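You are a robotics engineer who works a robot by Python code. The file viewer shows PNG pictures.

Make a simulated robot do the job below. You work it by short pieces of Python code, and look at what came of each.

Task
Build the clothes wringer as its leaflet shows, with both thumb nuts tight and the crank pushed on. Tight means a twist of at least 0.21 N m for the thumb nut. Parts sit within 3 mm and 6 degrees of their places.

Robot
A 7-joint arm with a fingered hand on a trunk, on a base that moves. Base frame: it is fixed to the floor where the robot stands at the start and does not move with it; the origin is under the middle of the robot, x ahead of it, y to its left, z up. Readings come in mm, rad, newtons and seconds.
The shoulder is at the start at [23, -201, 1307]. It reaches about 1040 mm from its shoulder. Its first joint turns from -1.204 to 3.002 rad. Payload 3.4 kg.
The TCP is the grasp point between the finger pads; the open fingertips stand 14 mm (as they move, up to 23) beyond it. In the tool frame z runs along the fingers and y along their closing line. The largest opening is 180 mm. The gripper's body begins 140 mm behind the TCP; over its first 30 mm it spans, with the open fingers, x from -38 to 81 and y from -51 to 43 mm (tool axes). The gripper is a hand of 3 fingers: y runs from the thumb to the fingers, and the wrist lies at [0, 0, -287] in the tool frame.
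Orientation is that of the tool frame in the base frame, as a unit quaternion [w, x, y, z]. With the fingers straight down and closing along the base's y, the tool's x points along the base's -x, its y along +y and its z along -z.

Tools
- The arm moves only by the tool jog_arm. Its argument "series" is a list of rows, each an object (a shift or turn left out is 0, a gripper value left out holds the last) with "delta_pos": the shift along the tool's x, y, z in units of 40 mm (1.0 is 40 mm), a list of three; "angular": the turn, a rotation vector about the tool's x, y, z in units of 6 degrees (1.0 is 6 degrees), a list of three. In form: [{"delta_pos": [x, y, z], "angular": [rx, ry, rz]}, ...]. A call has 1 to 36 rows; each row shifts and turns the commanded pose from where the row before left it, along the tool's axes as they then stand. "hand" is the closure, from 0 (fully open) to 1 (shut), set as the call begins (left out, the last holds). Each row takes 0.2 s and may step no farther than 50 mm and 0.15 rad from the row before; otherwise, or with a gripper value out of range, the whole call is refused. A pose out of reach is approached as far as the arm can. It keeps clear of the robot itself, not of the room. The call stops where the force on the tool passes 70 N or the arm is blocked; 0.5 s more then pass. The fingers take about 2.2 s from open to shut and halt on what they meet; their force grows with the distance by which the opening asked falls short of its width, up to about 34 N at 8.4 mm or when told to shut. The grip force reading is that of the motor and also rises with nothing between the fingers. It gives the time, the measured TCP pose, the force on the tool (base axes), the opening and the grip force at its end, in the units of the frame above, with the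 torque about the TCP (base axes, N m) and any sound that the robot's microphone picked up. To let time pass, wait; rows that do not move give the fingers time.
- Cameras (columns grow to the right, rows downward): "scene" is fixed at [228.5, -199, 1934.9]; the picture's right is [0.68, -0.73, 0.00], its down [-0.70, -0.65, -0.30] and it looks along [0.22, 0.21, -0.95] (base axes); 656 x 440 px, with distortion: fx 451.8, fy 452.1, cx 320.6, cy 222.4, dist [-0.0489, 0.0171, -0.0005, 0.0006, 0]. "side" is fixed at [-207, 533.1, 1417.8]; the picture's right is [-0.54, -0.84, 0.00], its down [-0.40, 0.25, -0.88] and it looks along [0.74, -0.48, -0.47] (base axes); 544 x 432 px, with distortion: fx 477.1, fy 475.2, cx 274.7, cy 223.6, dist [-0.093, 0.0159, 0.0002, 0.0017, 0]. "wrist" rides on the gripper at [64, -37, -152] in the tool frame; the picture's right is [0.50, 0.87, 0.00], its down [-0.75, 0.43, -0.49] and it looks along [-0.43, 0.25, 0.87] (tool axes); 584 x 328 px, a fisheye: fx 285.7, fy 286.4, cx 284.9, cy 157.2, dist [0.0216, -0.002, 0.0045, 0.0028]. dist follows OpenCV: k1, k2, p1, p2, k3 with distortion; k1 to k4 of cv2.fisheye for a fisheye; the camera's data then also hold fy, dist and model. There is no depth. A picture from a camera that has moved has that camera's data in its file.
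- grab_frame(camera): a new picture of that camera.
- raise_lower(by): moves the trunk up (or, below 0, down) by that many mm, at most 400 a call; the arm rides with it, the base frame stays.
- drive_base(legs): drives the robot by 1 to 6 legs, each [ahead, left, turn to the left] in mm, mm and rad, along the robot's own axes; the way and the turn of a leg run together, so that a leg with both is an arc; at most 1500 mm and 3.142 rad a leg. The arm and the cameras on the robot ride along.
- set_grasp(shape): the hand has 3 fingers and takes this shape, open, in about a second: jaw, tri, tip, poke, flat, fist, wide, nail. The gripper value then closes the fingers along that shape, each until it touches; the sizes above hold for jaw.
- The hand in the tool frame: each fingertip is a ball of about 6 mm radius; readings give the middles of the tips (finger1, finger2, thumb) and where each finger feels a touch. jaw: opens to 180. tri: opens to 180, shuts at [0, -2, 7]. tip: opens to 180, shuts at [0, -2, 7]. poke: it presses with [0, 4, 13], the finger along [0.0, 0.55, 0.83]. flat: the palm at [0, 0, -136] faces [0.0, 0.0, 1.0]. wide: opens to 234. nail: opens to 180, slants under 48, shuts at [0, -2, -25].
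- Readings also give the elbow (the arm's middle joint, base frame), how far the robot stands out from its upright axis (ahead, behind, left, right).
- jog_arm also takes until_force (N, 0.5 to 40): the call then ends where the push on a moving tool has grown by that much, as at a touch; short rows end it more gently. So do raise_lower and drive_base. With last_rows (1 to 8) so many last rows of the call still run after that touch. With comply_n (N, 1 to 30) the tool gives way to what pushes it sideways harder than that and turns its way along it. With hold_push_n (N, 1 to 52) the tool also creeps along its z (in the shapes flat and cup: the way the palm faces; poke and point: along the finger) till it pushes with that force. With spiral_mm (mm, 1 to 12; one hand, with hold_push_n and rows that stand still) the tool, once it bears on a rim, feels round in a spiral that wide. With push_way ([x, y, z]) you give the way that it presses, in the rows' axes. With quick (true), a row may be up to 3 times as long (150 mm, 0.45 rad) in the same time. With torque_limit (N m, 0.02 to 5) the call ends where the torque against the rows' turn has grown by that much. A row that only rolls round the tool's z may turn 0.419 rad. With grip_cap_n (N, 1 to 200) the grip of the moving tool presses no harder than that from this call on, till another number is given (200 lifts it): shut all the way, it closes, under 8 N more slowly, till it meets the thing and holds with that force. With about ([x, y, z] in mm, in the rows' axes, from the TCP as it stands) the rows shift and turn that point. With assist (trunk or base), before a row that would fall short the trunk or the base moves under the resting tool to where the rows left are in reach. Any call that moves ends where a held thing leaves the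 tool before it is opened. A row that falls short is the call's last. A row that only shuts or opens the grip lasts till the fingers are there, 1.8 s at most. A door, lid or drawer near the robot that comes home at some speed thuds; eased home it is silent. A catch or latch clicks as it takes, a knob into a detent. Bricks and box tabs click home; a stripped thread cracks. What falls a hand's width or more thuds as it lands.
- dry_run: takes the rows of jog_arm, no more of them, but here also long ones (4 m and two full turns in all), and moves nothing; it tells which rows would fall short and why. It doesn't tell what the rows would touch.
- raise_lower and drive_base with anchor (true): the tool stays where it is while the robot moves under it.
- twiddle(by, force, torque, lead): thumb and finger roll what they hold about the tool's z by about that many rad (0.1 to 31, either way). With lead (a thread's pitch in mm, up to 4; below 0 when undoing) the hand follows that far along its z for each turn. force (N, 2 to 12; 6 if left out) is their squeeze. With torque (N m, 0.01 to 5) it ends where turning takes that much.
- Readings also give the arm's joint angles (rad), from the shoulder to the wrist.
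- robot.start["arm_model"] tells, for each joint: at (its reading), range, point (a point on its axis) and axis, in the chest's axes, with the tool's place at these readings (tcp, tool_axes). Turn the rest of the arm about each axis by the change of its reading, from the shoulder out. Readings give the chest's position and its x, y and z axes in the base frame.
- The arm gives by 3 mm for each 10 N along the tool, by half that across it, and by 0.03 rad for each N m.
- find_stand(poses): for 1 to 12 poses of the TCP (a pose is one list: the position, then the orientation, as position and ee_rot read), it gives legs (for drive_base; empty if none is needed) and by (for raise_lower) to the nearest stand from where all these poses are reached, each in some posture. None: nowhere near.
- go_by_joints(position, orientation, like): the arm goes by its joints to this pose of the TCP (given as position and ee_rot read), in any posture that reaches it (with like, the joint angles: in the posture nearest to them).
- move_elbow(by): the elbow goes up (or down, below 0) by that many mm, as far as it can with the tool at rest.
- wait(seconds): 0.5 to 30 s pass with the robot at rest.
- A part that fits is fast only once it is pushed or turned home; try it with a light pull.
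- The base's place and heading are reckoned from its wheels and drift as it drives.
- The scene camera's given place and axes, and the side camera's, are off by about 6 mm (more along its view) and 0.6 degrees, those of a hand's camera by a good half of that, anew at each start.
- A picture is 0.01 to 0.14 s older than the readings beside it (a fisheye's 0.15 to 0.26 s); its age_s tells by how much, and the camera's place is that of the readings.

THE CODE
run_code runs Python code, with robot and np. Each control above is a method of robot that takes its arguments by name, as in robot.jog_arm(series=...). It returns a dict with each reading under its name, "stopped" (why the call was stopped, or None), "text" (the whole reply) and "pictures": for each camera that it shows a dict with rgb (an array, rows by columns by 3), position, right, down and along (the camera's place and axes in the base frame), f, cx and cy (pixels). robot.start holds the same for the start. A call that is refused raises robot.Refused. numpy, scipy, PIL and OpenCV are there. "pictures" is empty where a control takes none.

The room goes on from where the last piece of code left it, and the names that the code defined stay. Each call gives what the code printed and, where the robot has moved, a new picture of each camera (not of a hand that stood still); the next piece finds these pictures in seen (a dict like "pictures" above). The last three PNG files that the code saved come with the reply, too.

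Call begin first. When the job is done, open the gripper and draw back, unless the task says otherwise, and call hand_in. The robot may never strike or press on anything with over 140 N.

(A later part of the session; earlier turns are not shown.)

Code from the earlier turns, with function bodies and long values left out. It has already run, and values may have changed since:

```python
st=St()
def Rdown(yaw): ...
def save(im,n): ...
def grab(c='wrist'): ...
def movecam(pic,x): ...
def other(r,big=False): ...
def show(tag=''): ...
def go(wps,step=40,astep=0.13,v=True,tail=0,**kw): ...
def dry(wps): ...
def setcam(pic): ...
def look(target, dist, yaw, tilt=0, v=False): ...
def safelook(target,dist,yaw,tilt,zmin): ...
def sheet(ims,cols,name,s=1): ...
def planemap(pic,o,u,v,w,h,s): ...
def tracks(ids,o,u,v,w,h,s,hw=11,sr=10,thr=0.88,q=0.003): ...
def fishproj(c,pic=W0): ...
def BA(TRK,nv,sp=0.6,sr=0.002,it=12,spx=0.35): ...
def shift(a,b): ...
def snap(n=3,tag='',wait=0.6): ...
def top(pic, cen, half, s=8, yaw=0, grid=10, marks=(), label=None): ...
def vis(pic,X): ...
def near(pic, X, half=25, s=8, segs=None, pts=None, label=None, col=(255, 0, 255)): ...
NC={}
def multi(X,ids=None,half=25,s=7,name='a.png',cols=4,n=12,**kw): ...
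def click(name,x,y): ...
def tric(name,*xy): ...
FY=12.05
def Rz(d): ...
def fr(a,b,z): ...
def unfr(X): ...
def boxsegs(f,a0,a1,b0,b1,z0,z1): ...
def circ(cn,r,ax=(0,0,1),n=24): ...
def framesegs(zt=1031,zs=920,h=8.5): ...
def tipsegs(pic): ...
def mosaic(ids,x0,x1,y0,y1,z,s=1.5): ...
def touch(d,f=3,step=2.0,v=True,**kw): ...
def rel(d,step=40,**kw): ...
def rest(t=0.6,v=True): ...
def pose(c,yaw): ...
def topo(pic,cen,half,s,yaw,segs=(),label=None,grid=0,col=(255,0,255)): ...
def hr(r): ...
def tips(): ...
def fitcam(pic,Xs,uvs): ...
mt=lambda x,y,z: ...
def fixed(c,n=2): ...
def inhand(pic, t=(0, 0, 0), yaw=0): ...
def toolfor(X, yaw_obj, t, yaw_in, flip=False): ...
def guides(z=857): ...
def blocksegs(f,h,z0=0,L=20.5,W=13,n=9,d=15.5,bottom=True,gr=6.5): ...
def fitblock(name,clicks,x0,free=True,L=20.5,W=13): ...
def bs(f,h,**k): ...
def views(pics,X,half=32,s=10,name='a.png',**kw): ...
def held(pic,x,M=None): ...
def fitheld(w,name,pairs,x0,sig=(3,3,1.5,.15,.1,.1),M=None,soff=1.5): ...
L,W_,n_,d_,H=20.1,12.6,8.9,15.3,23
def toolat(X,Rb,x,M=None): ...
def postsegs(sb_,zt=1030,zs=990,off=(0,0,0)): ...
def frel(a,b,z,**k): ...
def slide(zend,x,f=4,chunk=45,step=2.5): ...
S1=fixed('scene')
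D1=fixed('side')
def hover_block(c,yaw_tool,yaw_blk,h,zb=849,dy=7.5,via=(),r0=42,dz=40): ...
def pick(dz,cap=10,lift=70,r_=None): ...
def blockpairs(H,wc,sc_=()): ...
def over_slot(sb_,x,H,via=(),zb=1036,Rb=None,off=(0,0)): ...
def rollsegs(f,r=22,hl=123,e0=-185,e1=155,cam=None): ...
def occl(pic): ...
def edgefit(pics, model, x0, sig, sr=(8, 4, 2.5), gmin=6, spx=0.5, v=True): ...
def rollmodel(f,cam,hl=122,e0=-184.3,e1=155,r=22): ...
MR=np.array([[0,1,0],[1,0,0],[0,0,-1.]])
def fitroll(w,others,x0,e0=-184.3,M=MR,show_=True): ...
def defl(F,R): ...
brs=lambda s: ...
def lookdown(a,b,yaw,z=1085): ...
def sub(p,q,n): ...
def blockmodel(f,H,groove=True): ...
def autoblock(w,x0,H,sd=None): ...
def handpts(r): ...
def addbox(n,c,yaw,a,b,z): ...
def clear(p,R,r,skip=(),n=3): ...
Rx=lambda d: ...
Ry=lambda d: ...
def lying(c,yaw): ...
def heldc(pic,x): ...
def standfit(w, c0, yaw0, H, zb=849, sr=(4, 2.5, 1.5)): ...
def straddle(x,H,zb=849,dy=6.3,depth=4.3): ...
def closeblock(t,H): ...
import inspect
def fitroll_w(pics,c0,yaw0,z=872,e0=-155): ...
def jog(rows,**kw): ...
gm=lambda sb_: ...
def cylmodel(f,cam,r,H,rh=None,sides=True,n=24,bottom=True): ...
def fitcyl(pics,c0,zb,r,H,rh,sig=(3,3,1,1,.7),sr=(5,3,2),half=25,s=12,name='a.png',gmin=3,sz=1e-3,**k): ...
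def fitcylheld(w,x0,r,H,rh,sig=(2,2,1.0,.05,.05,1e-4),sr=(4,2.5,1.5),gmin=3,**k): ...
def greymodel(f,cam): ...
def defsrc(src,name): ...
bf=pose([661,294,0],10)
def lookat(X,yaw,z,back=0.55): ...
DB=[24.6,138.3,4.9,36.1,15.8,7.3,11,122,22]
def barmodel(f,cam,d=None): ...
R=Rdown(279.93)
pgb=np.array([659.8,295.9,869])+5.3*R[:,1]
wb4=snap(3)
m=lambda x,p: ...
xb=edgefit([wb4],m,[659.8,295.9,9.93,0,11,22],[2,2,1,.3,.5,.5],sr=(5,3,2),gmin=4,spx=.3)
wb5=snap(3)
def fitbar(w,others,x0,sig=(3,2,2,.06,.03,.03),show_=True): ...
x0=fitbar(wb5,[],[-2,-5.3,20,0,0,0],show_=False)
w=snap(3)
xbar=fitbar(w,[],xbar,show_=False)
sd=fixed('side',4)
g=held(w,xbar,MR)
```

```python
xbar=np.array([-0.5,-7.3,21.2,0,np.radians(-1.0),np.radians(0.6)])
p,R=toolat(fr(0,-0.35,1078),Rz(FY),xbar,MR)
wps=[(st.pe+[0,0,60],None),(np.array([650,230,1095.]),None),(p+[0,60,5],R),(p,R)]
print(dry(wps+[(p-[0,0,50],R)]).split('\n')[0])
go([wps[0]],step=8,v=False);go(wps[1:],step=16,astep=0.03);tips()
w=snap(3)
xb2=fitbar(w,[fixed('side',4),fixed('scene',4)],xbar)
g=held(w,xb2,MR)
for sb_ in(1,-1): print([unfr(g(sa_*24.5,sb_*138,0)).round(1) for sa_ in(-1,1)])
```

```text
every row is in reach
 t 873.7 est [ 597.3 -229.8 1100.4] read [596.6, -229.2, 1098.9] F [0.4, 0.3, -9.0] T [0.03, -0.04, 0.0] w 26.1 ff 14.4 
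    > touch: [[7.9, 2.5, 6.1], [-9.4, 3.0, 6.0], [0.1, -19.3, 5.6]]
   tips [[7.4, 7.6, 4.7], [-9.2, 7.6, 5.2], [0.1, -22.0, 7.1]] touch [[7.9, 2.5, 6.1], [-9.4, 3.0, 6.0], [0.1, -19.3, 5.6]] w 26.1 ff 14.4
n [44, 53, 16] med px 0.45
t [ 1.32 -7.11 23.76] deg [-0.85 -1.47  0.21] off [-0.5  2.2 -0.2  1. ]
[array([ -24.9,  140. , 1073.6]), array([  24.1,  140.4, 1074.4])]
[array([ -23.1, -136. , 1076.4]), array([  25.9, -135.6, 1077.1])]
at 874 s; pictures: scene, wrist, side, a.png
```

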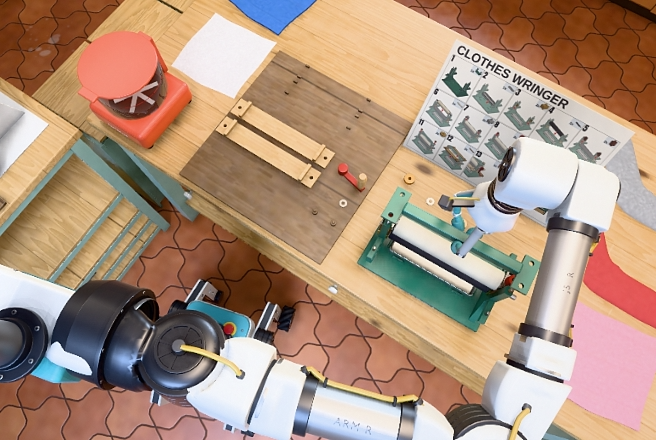

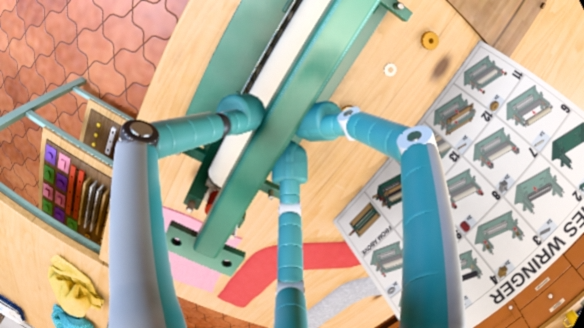

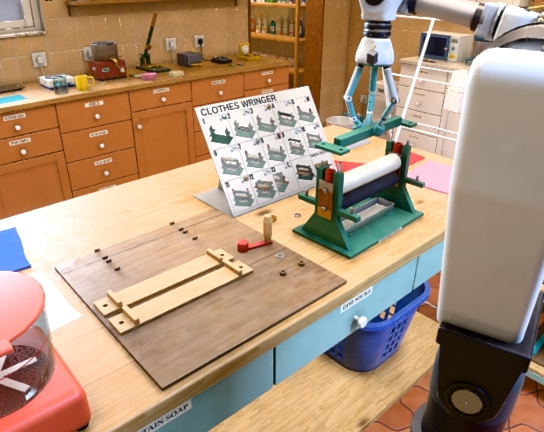

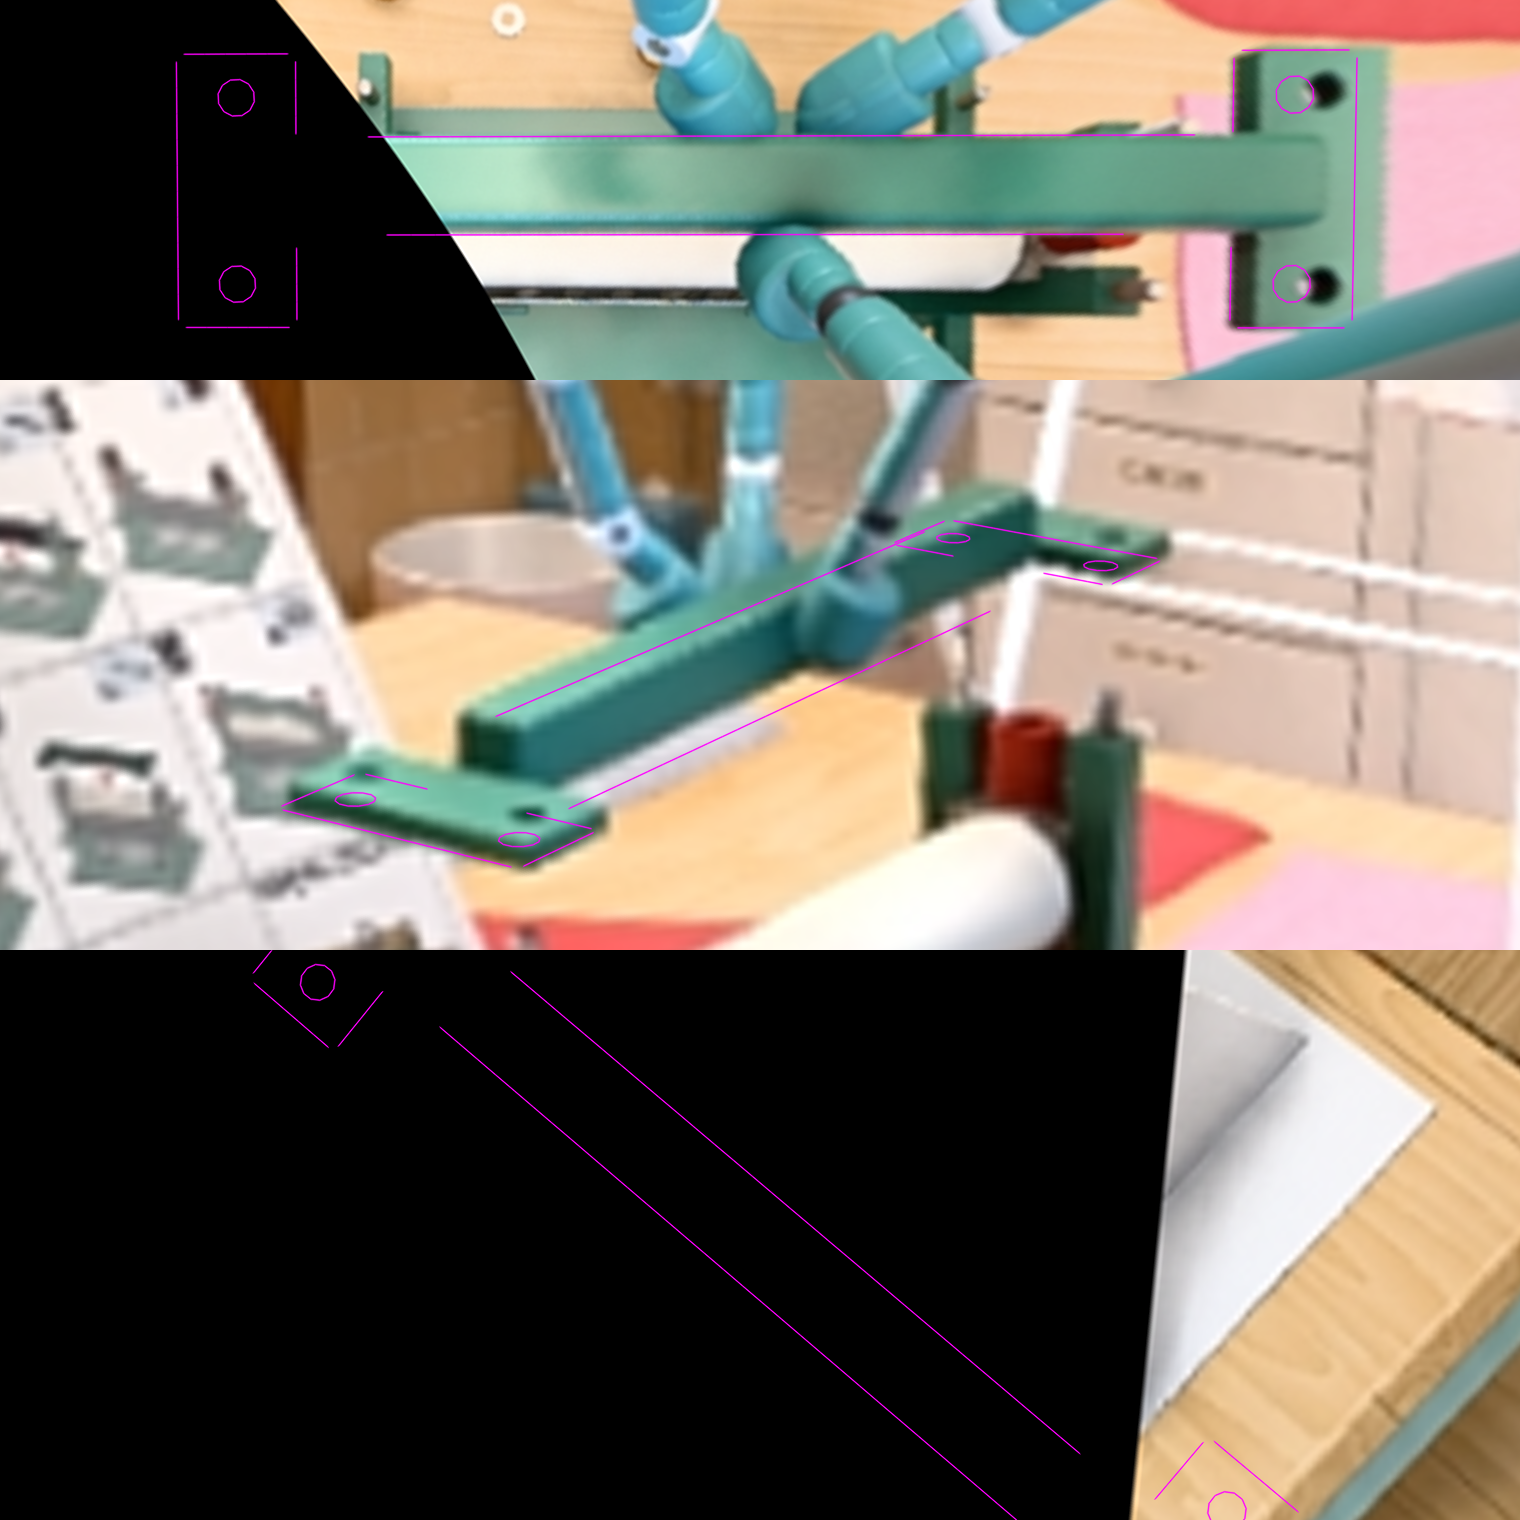

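```python
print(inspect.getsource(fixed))
import re
for n_ in [k for k,v in list(globals().items()) if callable(v) and getattr(v,'__module__',None)==fixed.__module__ and inspect.isfunction(v)] if False else []: pass
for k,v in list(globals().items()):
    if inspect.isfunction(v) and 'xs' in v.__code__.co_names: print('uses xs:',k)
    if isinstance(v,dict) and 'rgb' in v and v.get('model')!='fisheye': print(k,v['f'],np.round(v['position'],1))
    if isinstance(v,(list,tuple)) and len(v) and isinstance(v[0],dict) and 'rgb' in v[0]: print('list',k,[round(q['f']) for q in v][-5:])
print({k:[ (round(e[0]['f']),np.round(e[0]['position'],1)) for e in v] for k,v in NC.items() if isinstance(v,list)})
```

```text
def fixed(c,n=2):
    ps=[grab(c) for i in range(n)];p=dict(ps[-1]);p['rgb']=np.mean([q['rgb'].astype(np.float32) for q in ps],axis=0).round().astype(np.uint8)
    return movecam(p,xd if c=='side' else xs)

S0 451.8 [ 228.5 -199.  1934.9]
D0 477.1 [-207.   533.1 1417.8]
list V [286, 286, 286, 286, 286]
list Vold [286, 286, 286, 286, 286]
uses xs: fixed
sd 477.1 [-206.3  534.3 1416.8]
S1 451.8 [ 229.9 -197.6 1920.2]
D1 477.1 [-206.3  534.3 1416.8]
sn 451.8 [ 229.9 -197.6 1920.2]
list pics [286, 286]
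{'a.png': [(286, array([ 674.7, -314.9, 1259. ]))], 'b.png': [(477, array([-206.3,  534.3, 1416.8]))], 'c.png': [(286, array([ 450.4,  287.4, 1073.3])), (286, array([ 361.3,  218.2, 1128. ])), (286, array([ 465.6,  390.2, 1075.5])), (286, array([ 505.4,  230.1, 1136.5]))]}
at 874 s; pictures: none, as the robot has not moved
```

```python
CAL={'scene':{k:np.array(S1[k]) for k in('position','right','down','along')},'side':{k:np.array(D1[k]) for k in('position','right','down','along')}}
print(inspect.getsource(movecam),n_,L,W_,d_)
def fixed(c,n=2):
    ps=[grab(c) for i in range(n)];p=dict(ps[-1]);p['rgb']=np.mean([q['rgb'].astype(np.float32) for q in ps],axis=0).round().astype(np.uint8)
    src=S1 if c=='scene' else D1
    for k in src:
        if k not in('rgb','age_s','r'): p[k]=src[k]
    return p
sdp=fixed('side',4);scp=fixed('scene',4)
xb1=fitbar(w,[],[-1.1,-7.3,21.6,0,-0.031,0.0105],show_=False)
xb2=fitbar(w,[sdp,scp],[-1.3,-7.3,20.6,0,-0.02,0.0105],sig=(2,1,1,.03,.02,.02))
g=held(w,xb2,MR)
for sb_ in(1,-1): print([unfr(g(sa_*24.5,sb_*138,0)).round(1) for sa_ in(-1,1)])
```

```text
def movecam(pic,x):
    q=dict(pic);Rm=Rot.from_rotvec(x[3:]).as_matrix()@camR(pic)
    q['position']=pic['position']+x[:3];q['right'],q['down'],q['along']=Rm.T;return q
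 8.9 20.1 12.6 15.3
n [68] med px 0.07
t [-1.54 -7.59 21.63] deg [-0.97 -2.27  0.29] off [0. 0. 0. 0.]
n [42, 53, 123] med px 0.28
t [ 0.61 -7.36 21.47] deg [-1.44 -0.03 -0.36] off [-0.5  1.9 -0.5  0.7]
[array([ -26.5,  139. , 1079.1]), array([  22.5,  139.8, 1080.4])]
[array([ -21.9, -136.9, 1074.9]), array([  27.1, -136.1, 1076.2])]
at 874 s; pictures: a.png
```

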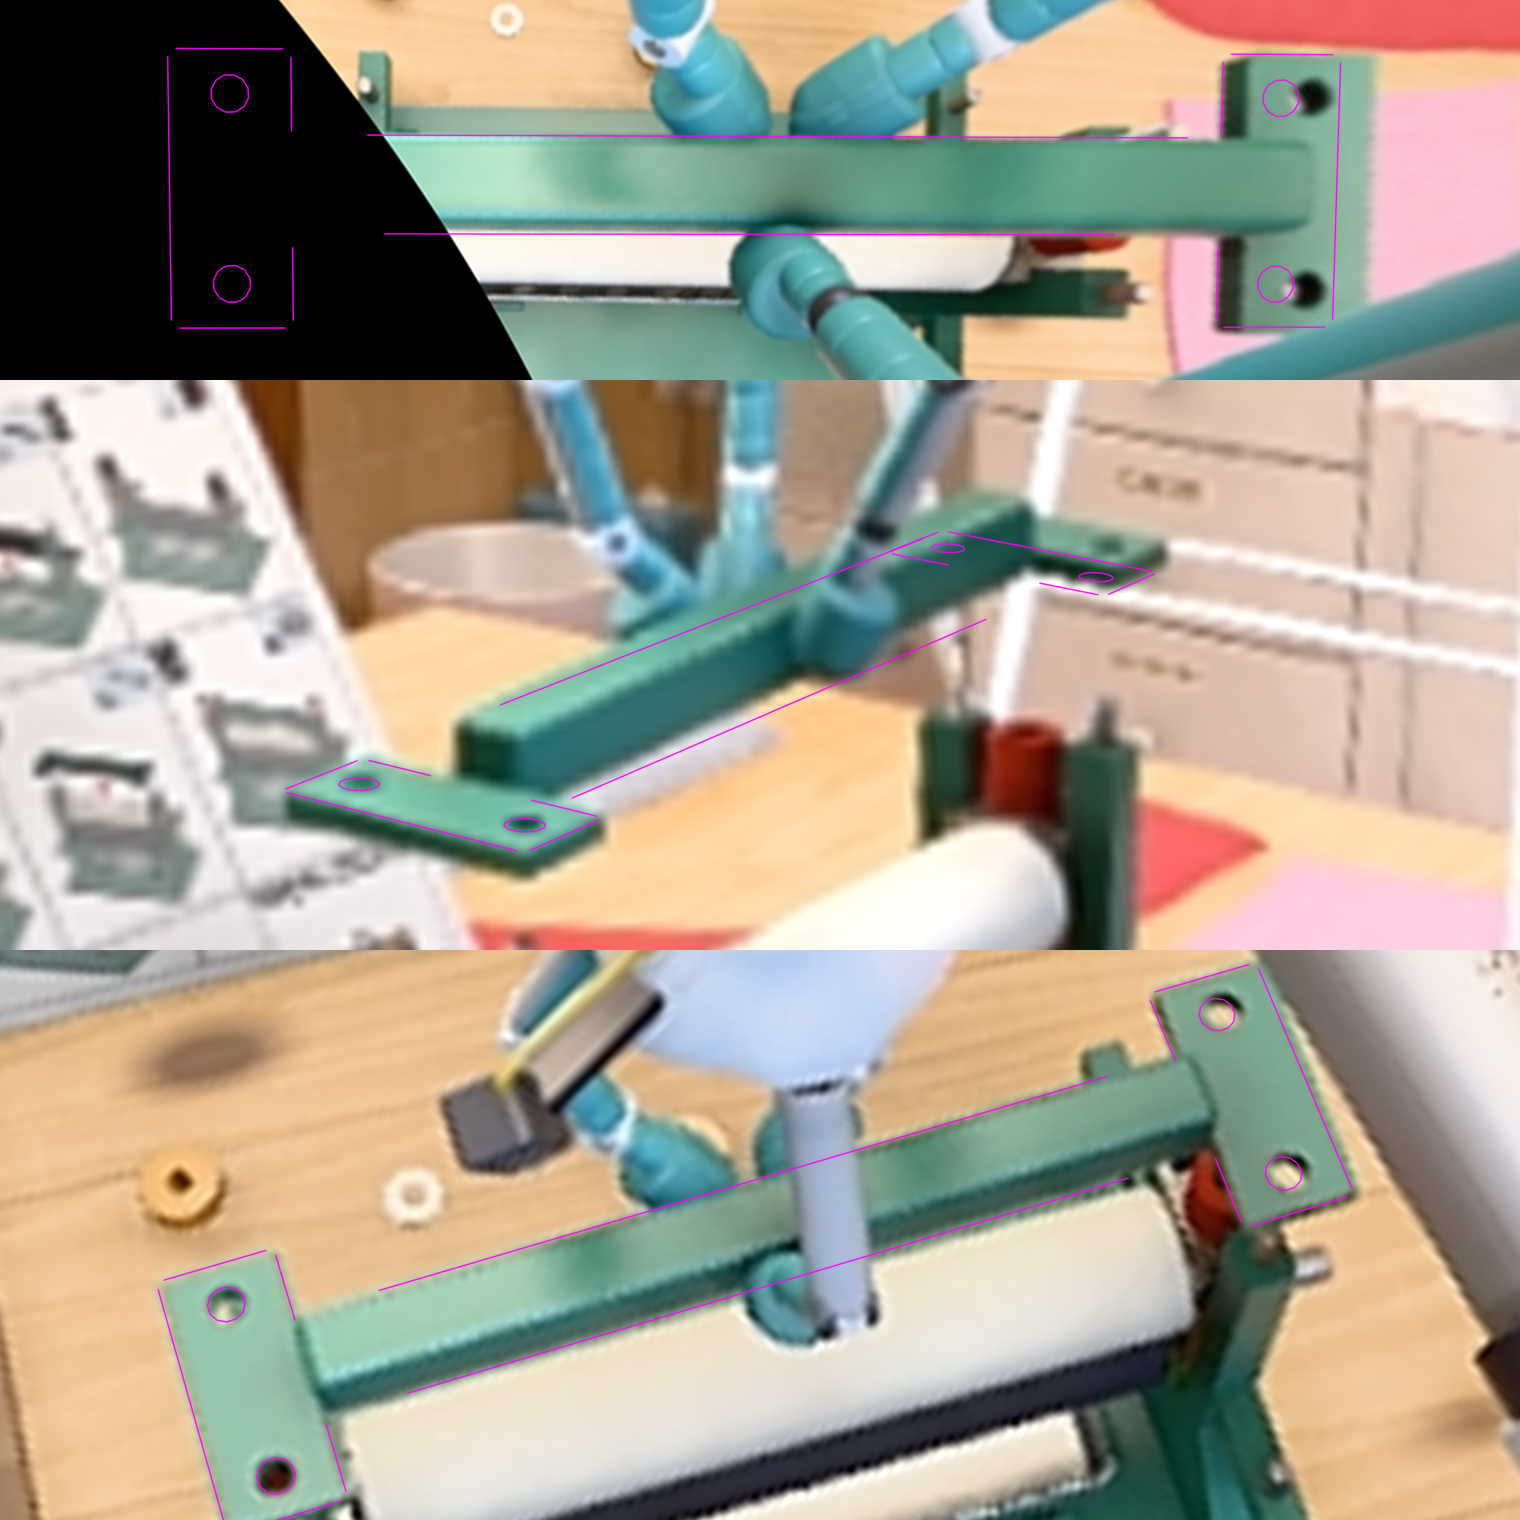

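```python
src=inspect.getsource(fitbar).replace("show_=True):","show_=True,sr=(7,4,2.5,1.5)):").replace("sr=(7,4,2.5,1.5),gmin","sr=sr,gmin");defsrc(src,'fitbar')
xb2=fitbar(w,[sdp,scp],[-1.5,-7.5,20.3,-0.015,-0.030,0.005],sig=(2,1,1,.03,.02,.02),sr=(3,3,2,1.5))
g=held(w,xb2,MR)
for sb_ in(1,-1): print([unfr(g(sa_*24.5,sb_*138,0)).round(1) for sa_ in(-1,1)])
```

```text
n [70, 52, 122] med px 0.25
t [-0.47 -7.94 19.98] deg [-1.04 -1.92  0.25] off [-0.1 -1.  -1.4  0.3]
[array([ -25.6,  138.2, 1076.2]), array([  23.4,  138.5, 1077.1])]
[array([ -24. , -137.8, 1081.1]), array([  25. , -137.5, 1082. ])]
at 874 s; pictures: a.png
```

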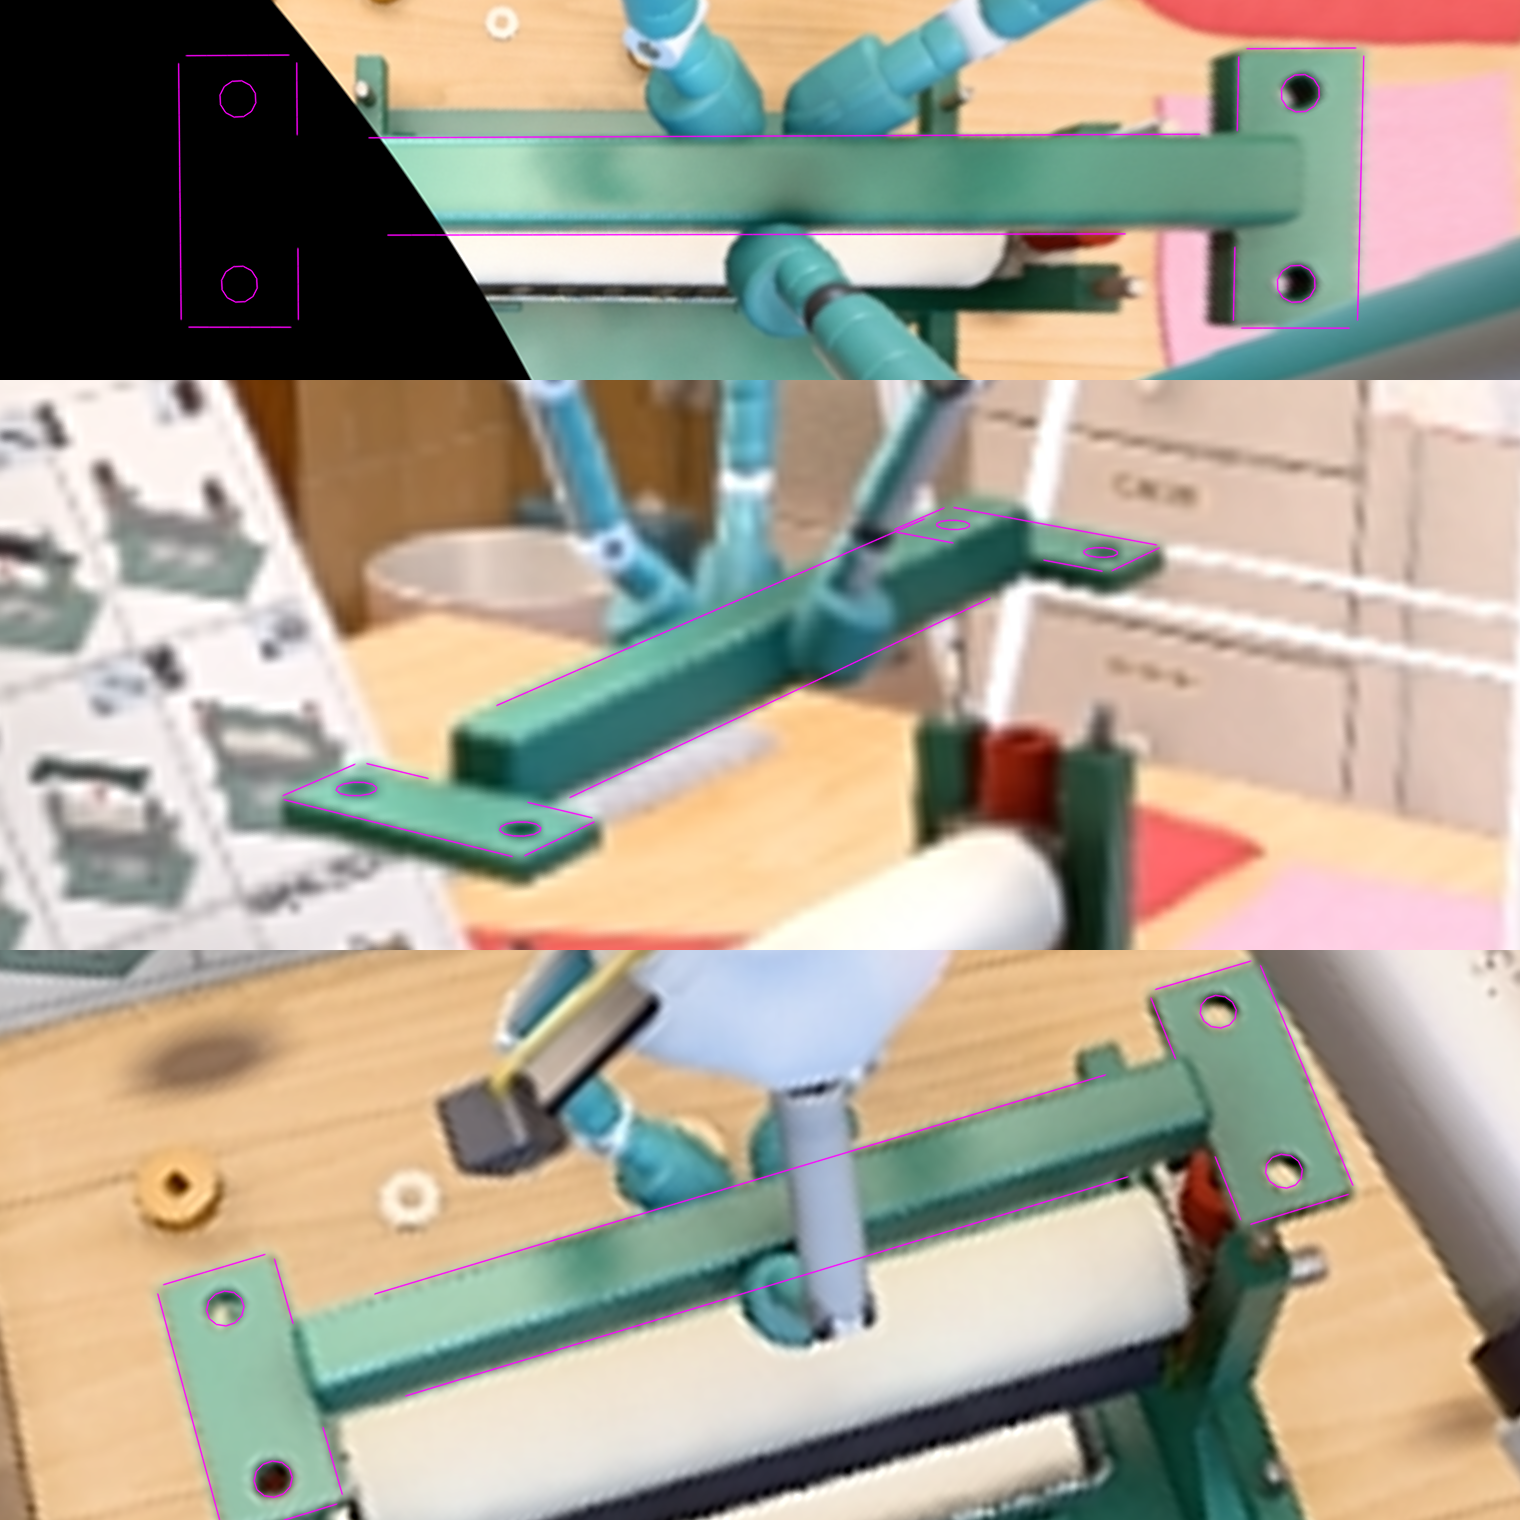

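```python
xbar=xb2.copy()
p,R=toolat(fr(0,-0.35,1070),Rz(FY),xbar,MR);go([(p,R)],step=4,astep=0.005,v=False)
p,R=toolat(fr(0,-0.35,1057.5),Rz(FY),xbar,MR);go([(p,R)],step=3,until_force=3)
def barcheck(zc=1055,show_=True):
    global w,sdp,scp,xbar
    w=snap(4);sdp=fixed('side',5);scp=fixed('scene',5)
    xbar=fitbar(w,[sdp,scp],xbar,sig=(2,1,1,.03,.02,.02),sr=(3,2,1.5),show_=False)
    g=held(w,xbar,MR)
    for sb_ in(1,-1): print([unfr(g(sa_*24.5,sb_*138,0)).round(1) for sa_ in(-1,1)])
    ims=[]
    for p_,sb_ in((sdp,1),(scp,1),(w,-1),(sdp,-1),(scp,-1)):
        im=near(p_,fr(0,sb_*138,zc),46,6.2,segs=postsegs(sb_,off=(0,-0.35,0)),col=(255,255,0));im2=near(p_,fr(0,sb_*138,zc),46,6.2,segs=barmodel(g,p_['position']));im0=near(p_,fr(0,sb_*138,zc),46,6.2)
        msk=(np.abs(im2.astype(int)-im0).sum(2)>0);im[msk]=im2[msk];ims.append(im)
    sheet(ims,3,'a.png')
barcheck()
```

```text
t 877.5 est [ 597.9 -230.5 1077.4] read [597.0, -229.7, 1076.1] F [0.5, -0.3, -8.6] T [-0.01, -0.06, 0.01] w 26.1 ff 14.0 
    > touch: [[8.1, 2.6, 6.2], [-9.2, 3.1, 5.7], [0.0, -18.8, 6.9]]
n [67, 61, 115] med px 0.24
t [ 0.26 -7.77 19.49] deg [-0.89 -2.03  0.44] off [ 0.2 -1.9 -0.  -0.5]
[array([ -24.2,  138.6, 1056.5]), array([  24.7,  138.5, 1056.4])]
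[array([ -25.2, -137.4, 1057. ]), array([  23.8, -137.5, 1056.9])]
at 878 s; pictures: scene, wrist, side, a.png
```

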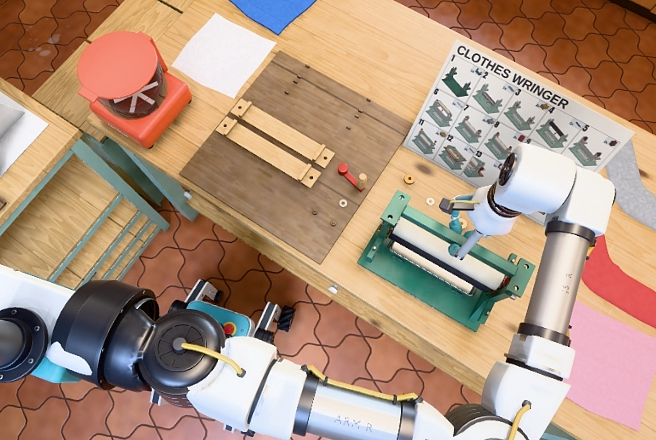

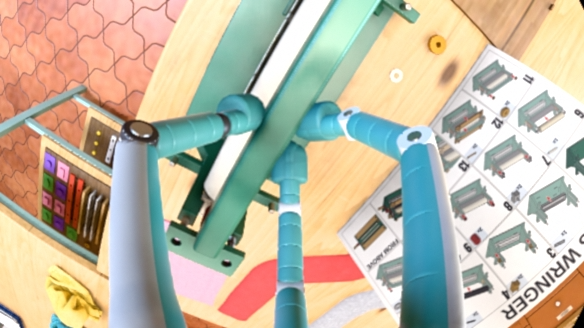

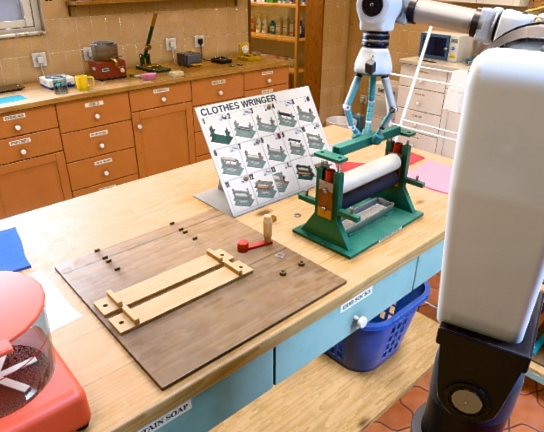

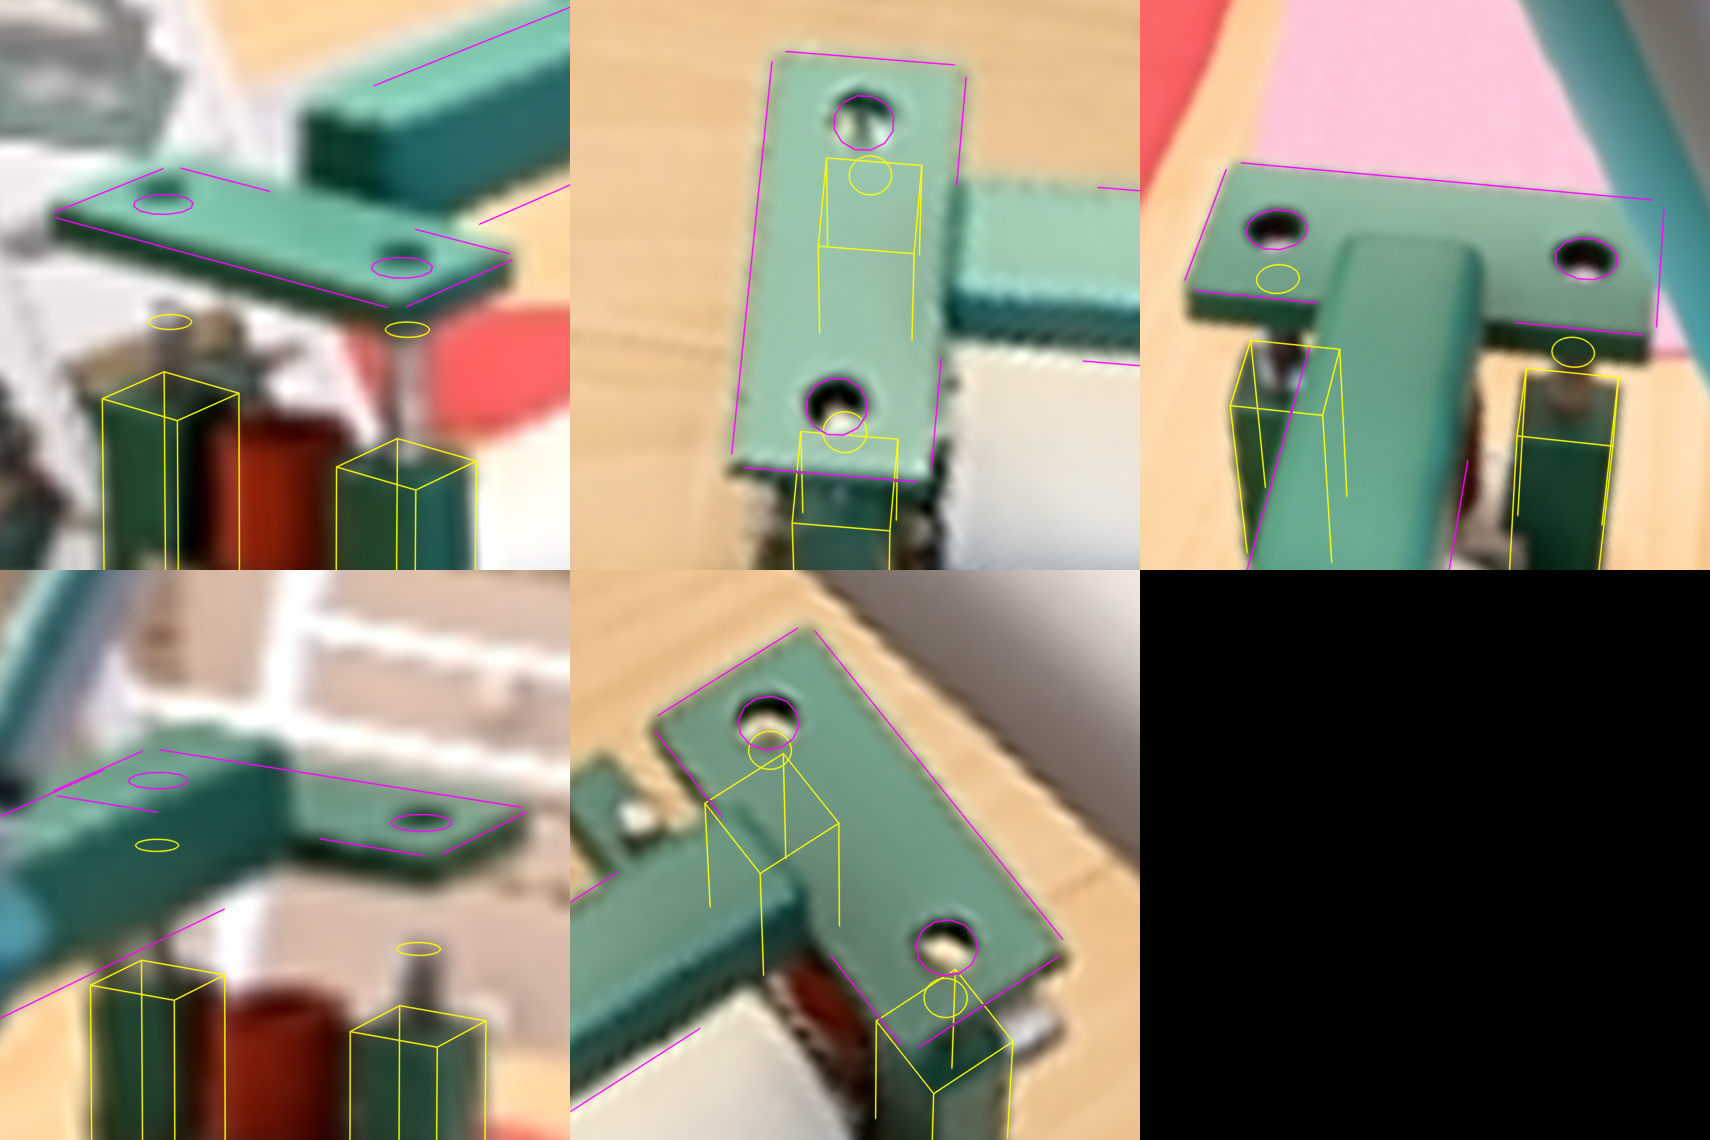

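```python
p,R=toolat(fr(0,-0.3,1056.5),Rz(FY),xbar,MR);go([(p,R)],step=3)
r=touch([0,0,-11],3,0.5);print(unfr(st.pe+st.Re@xbar[:3]))
barcheck(1045)
```

```text
t 878.7 est [ 597.9 -231.4 1075.8] read [596.9, -231.3, 1074.3] F [-0.6, -0.7, -8.4] T [-0.03, -0.07, 0.0] w 26.1 ff 14.0 
    > touch: [[8.2, 3.3, 6.0], [-9.4, 3.4, 6.0], [-0.1, -19.6, 7.2]]
touch t 883.5 est [ 597.9 -231.6 1064.6] read [597.8, -232.8, 1062.7] F [0.6, -0.3, -8.4] T [0.01, -0.04, 0.0] w 25.9 ff 14.0 
    > touch: [[8.7, 2.7, 5.7], [-8.5, 2.9, 6.8], [-0.3, -19.1, 6.7]]
[  -0.3     -0.411 1045.296]
n [68, 60, 115] med px 0.25
t [ 0.15 -7.81 19.35] deg [-0.79 -2.16  0.23] off [ 0.  -0.6 -0.1  0.6]
[array([ -25.2,  137.4, 1044. ]), array([  23.8,  137.6, 1043.9])]
[array([ -24.2, -138.6, 1044.6]), array([  24.8, -138.4, 1044.5])]
at 884 s; pictures: scene, wrist, side, a.png
```

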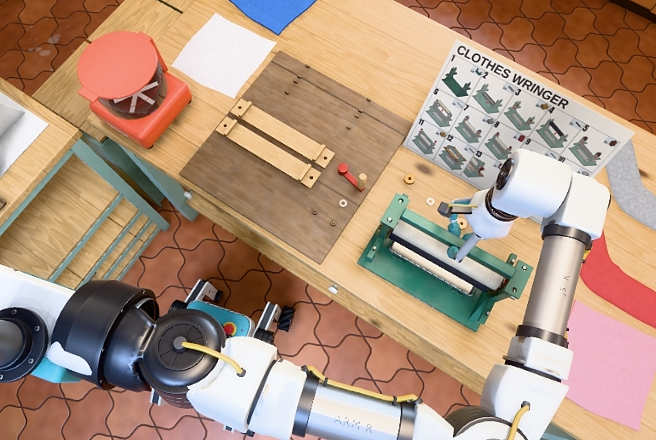

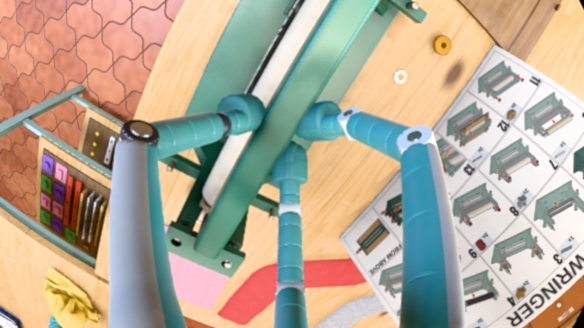

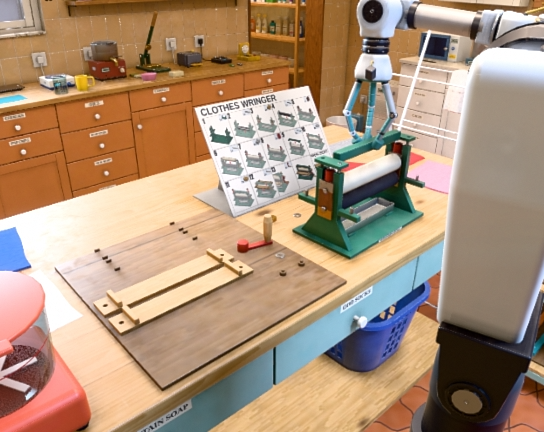

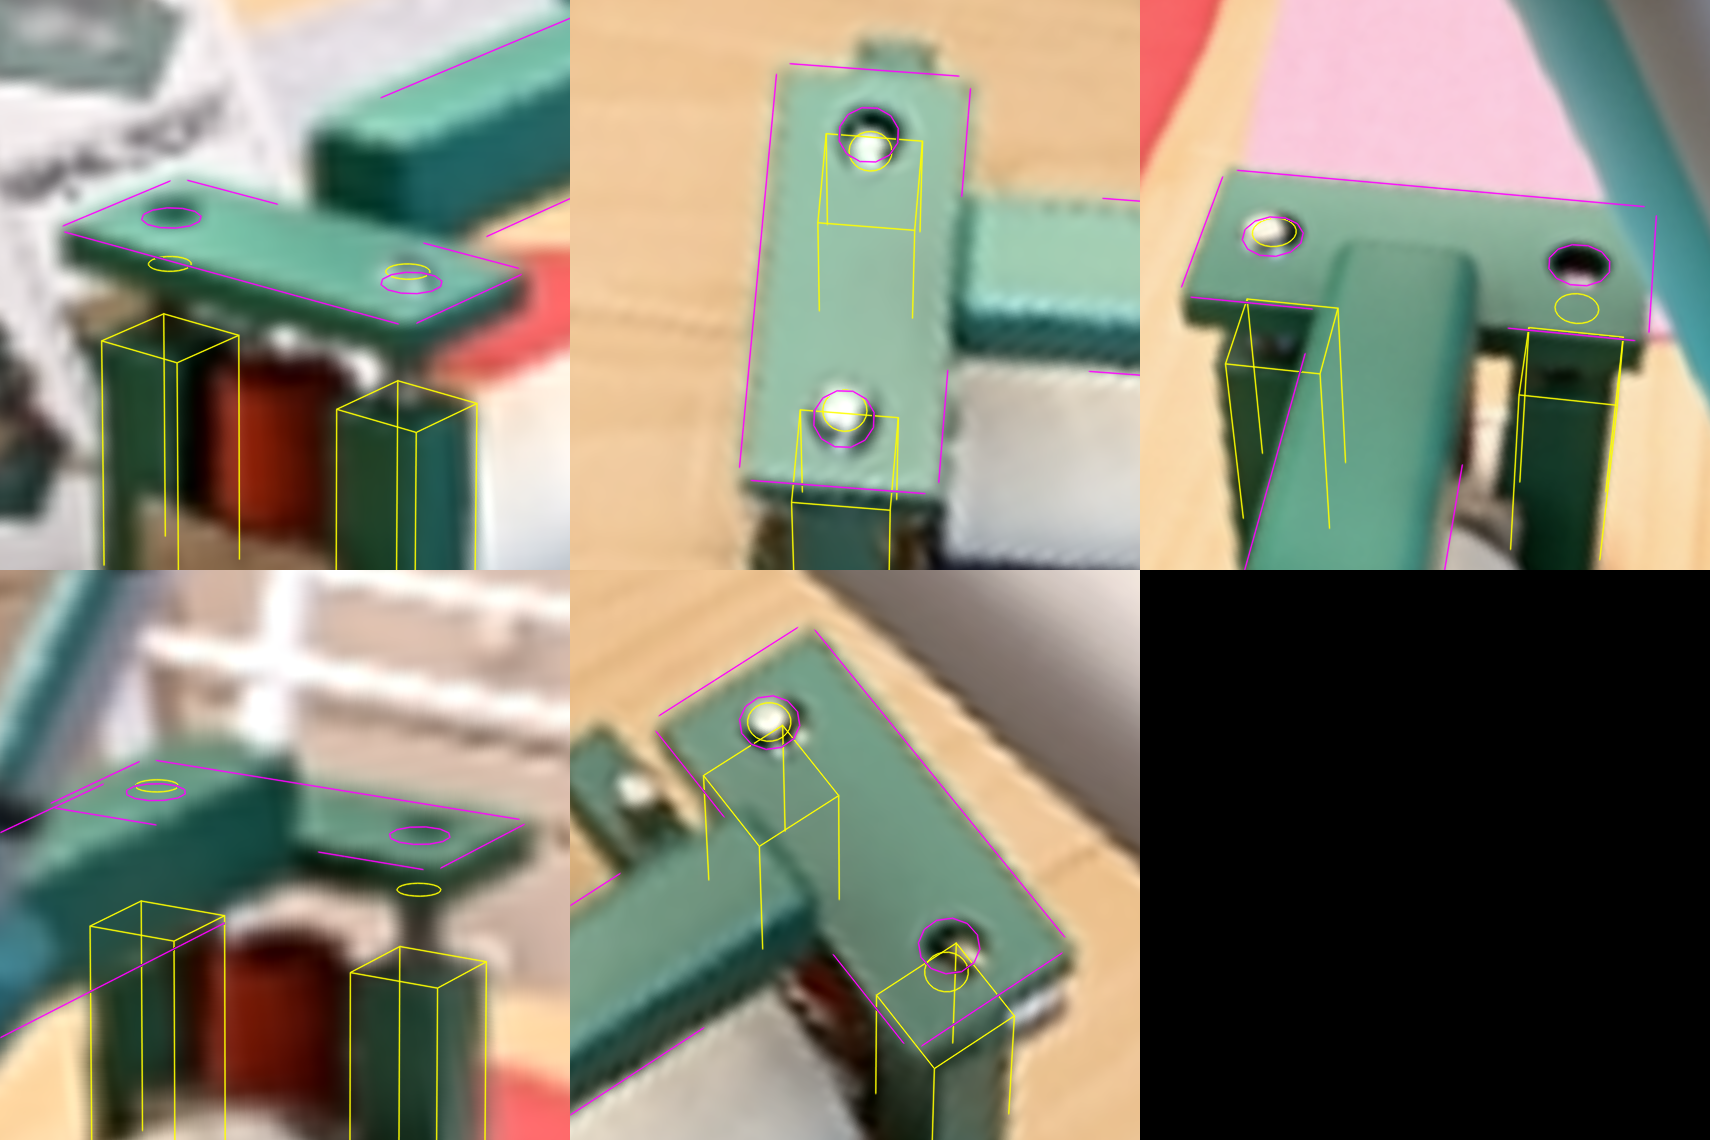

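```python
r=touch([0,0,-20],7,0.6);print(unfr(st.pe+st.Re@xbar[:3]));rest()
barcheck(1035)
```

```text
touch t 890.7 est [ 597.4 -231.5 1050.3] read [597.1, -231.2, 1049.4] F [1.2, 0.8, -5.8] T [0.01, -0.05, 0.0] w 26.2 ff 13.7 STOP:stopped in row 31: the force on the tool changed by as much as was asked; the commanded pose now lies on the row's line, as far along as the tool got
    > touch: [[9.0, 2.7, 6.5], [-8.5, 2.4, 5.7], [0.3, -18.7, 7.6]]
[  -0.76    -0.27  1031.064]
rest t 891.3 est [ 597.4 -231.5 1050.3] read [597.2, -231.2, 1049.4] F [1.1, 0.4, -6.1] T [0.0, -0.07, -0.04] w 26.2 ff 14.2 
    > touch: [[8.9, 3.2, 6.2], [-8.8, 3.5, 5.8], [-0.3, -19.0, 6.7]]
n [63, 45, 102] med px 0.25
t [ 0.11 -7.69 19.67] deg [-0.82 -1.9   0.24] off [ 0.  -0.7 -0.6 -0.4]
[array([ -25.6,  137.8, 1030.3]), array([  23.4,  138. , 1030.3])]
[array([ -24.6, -138.2, 1029.7]), array([  24.4, -138. , 1029.6])]
at 892 s; pictures: scene, wrist, side, a.png
```

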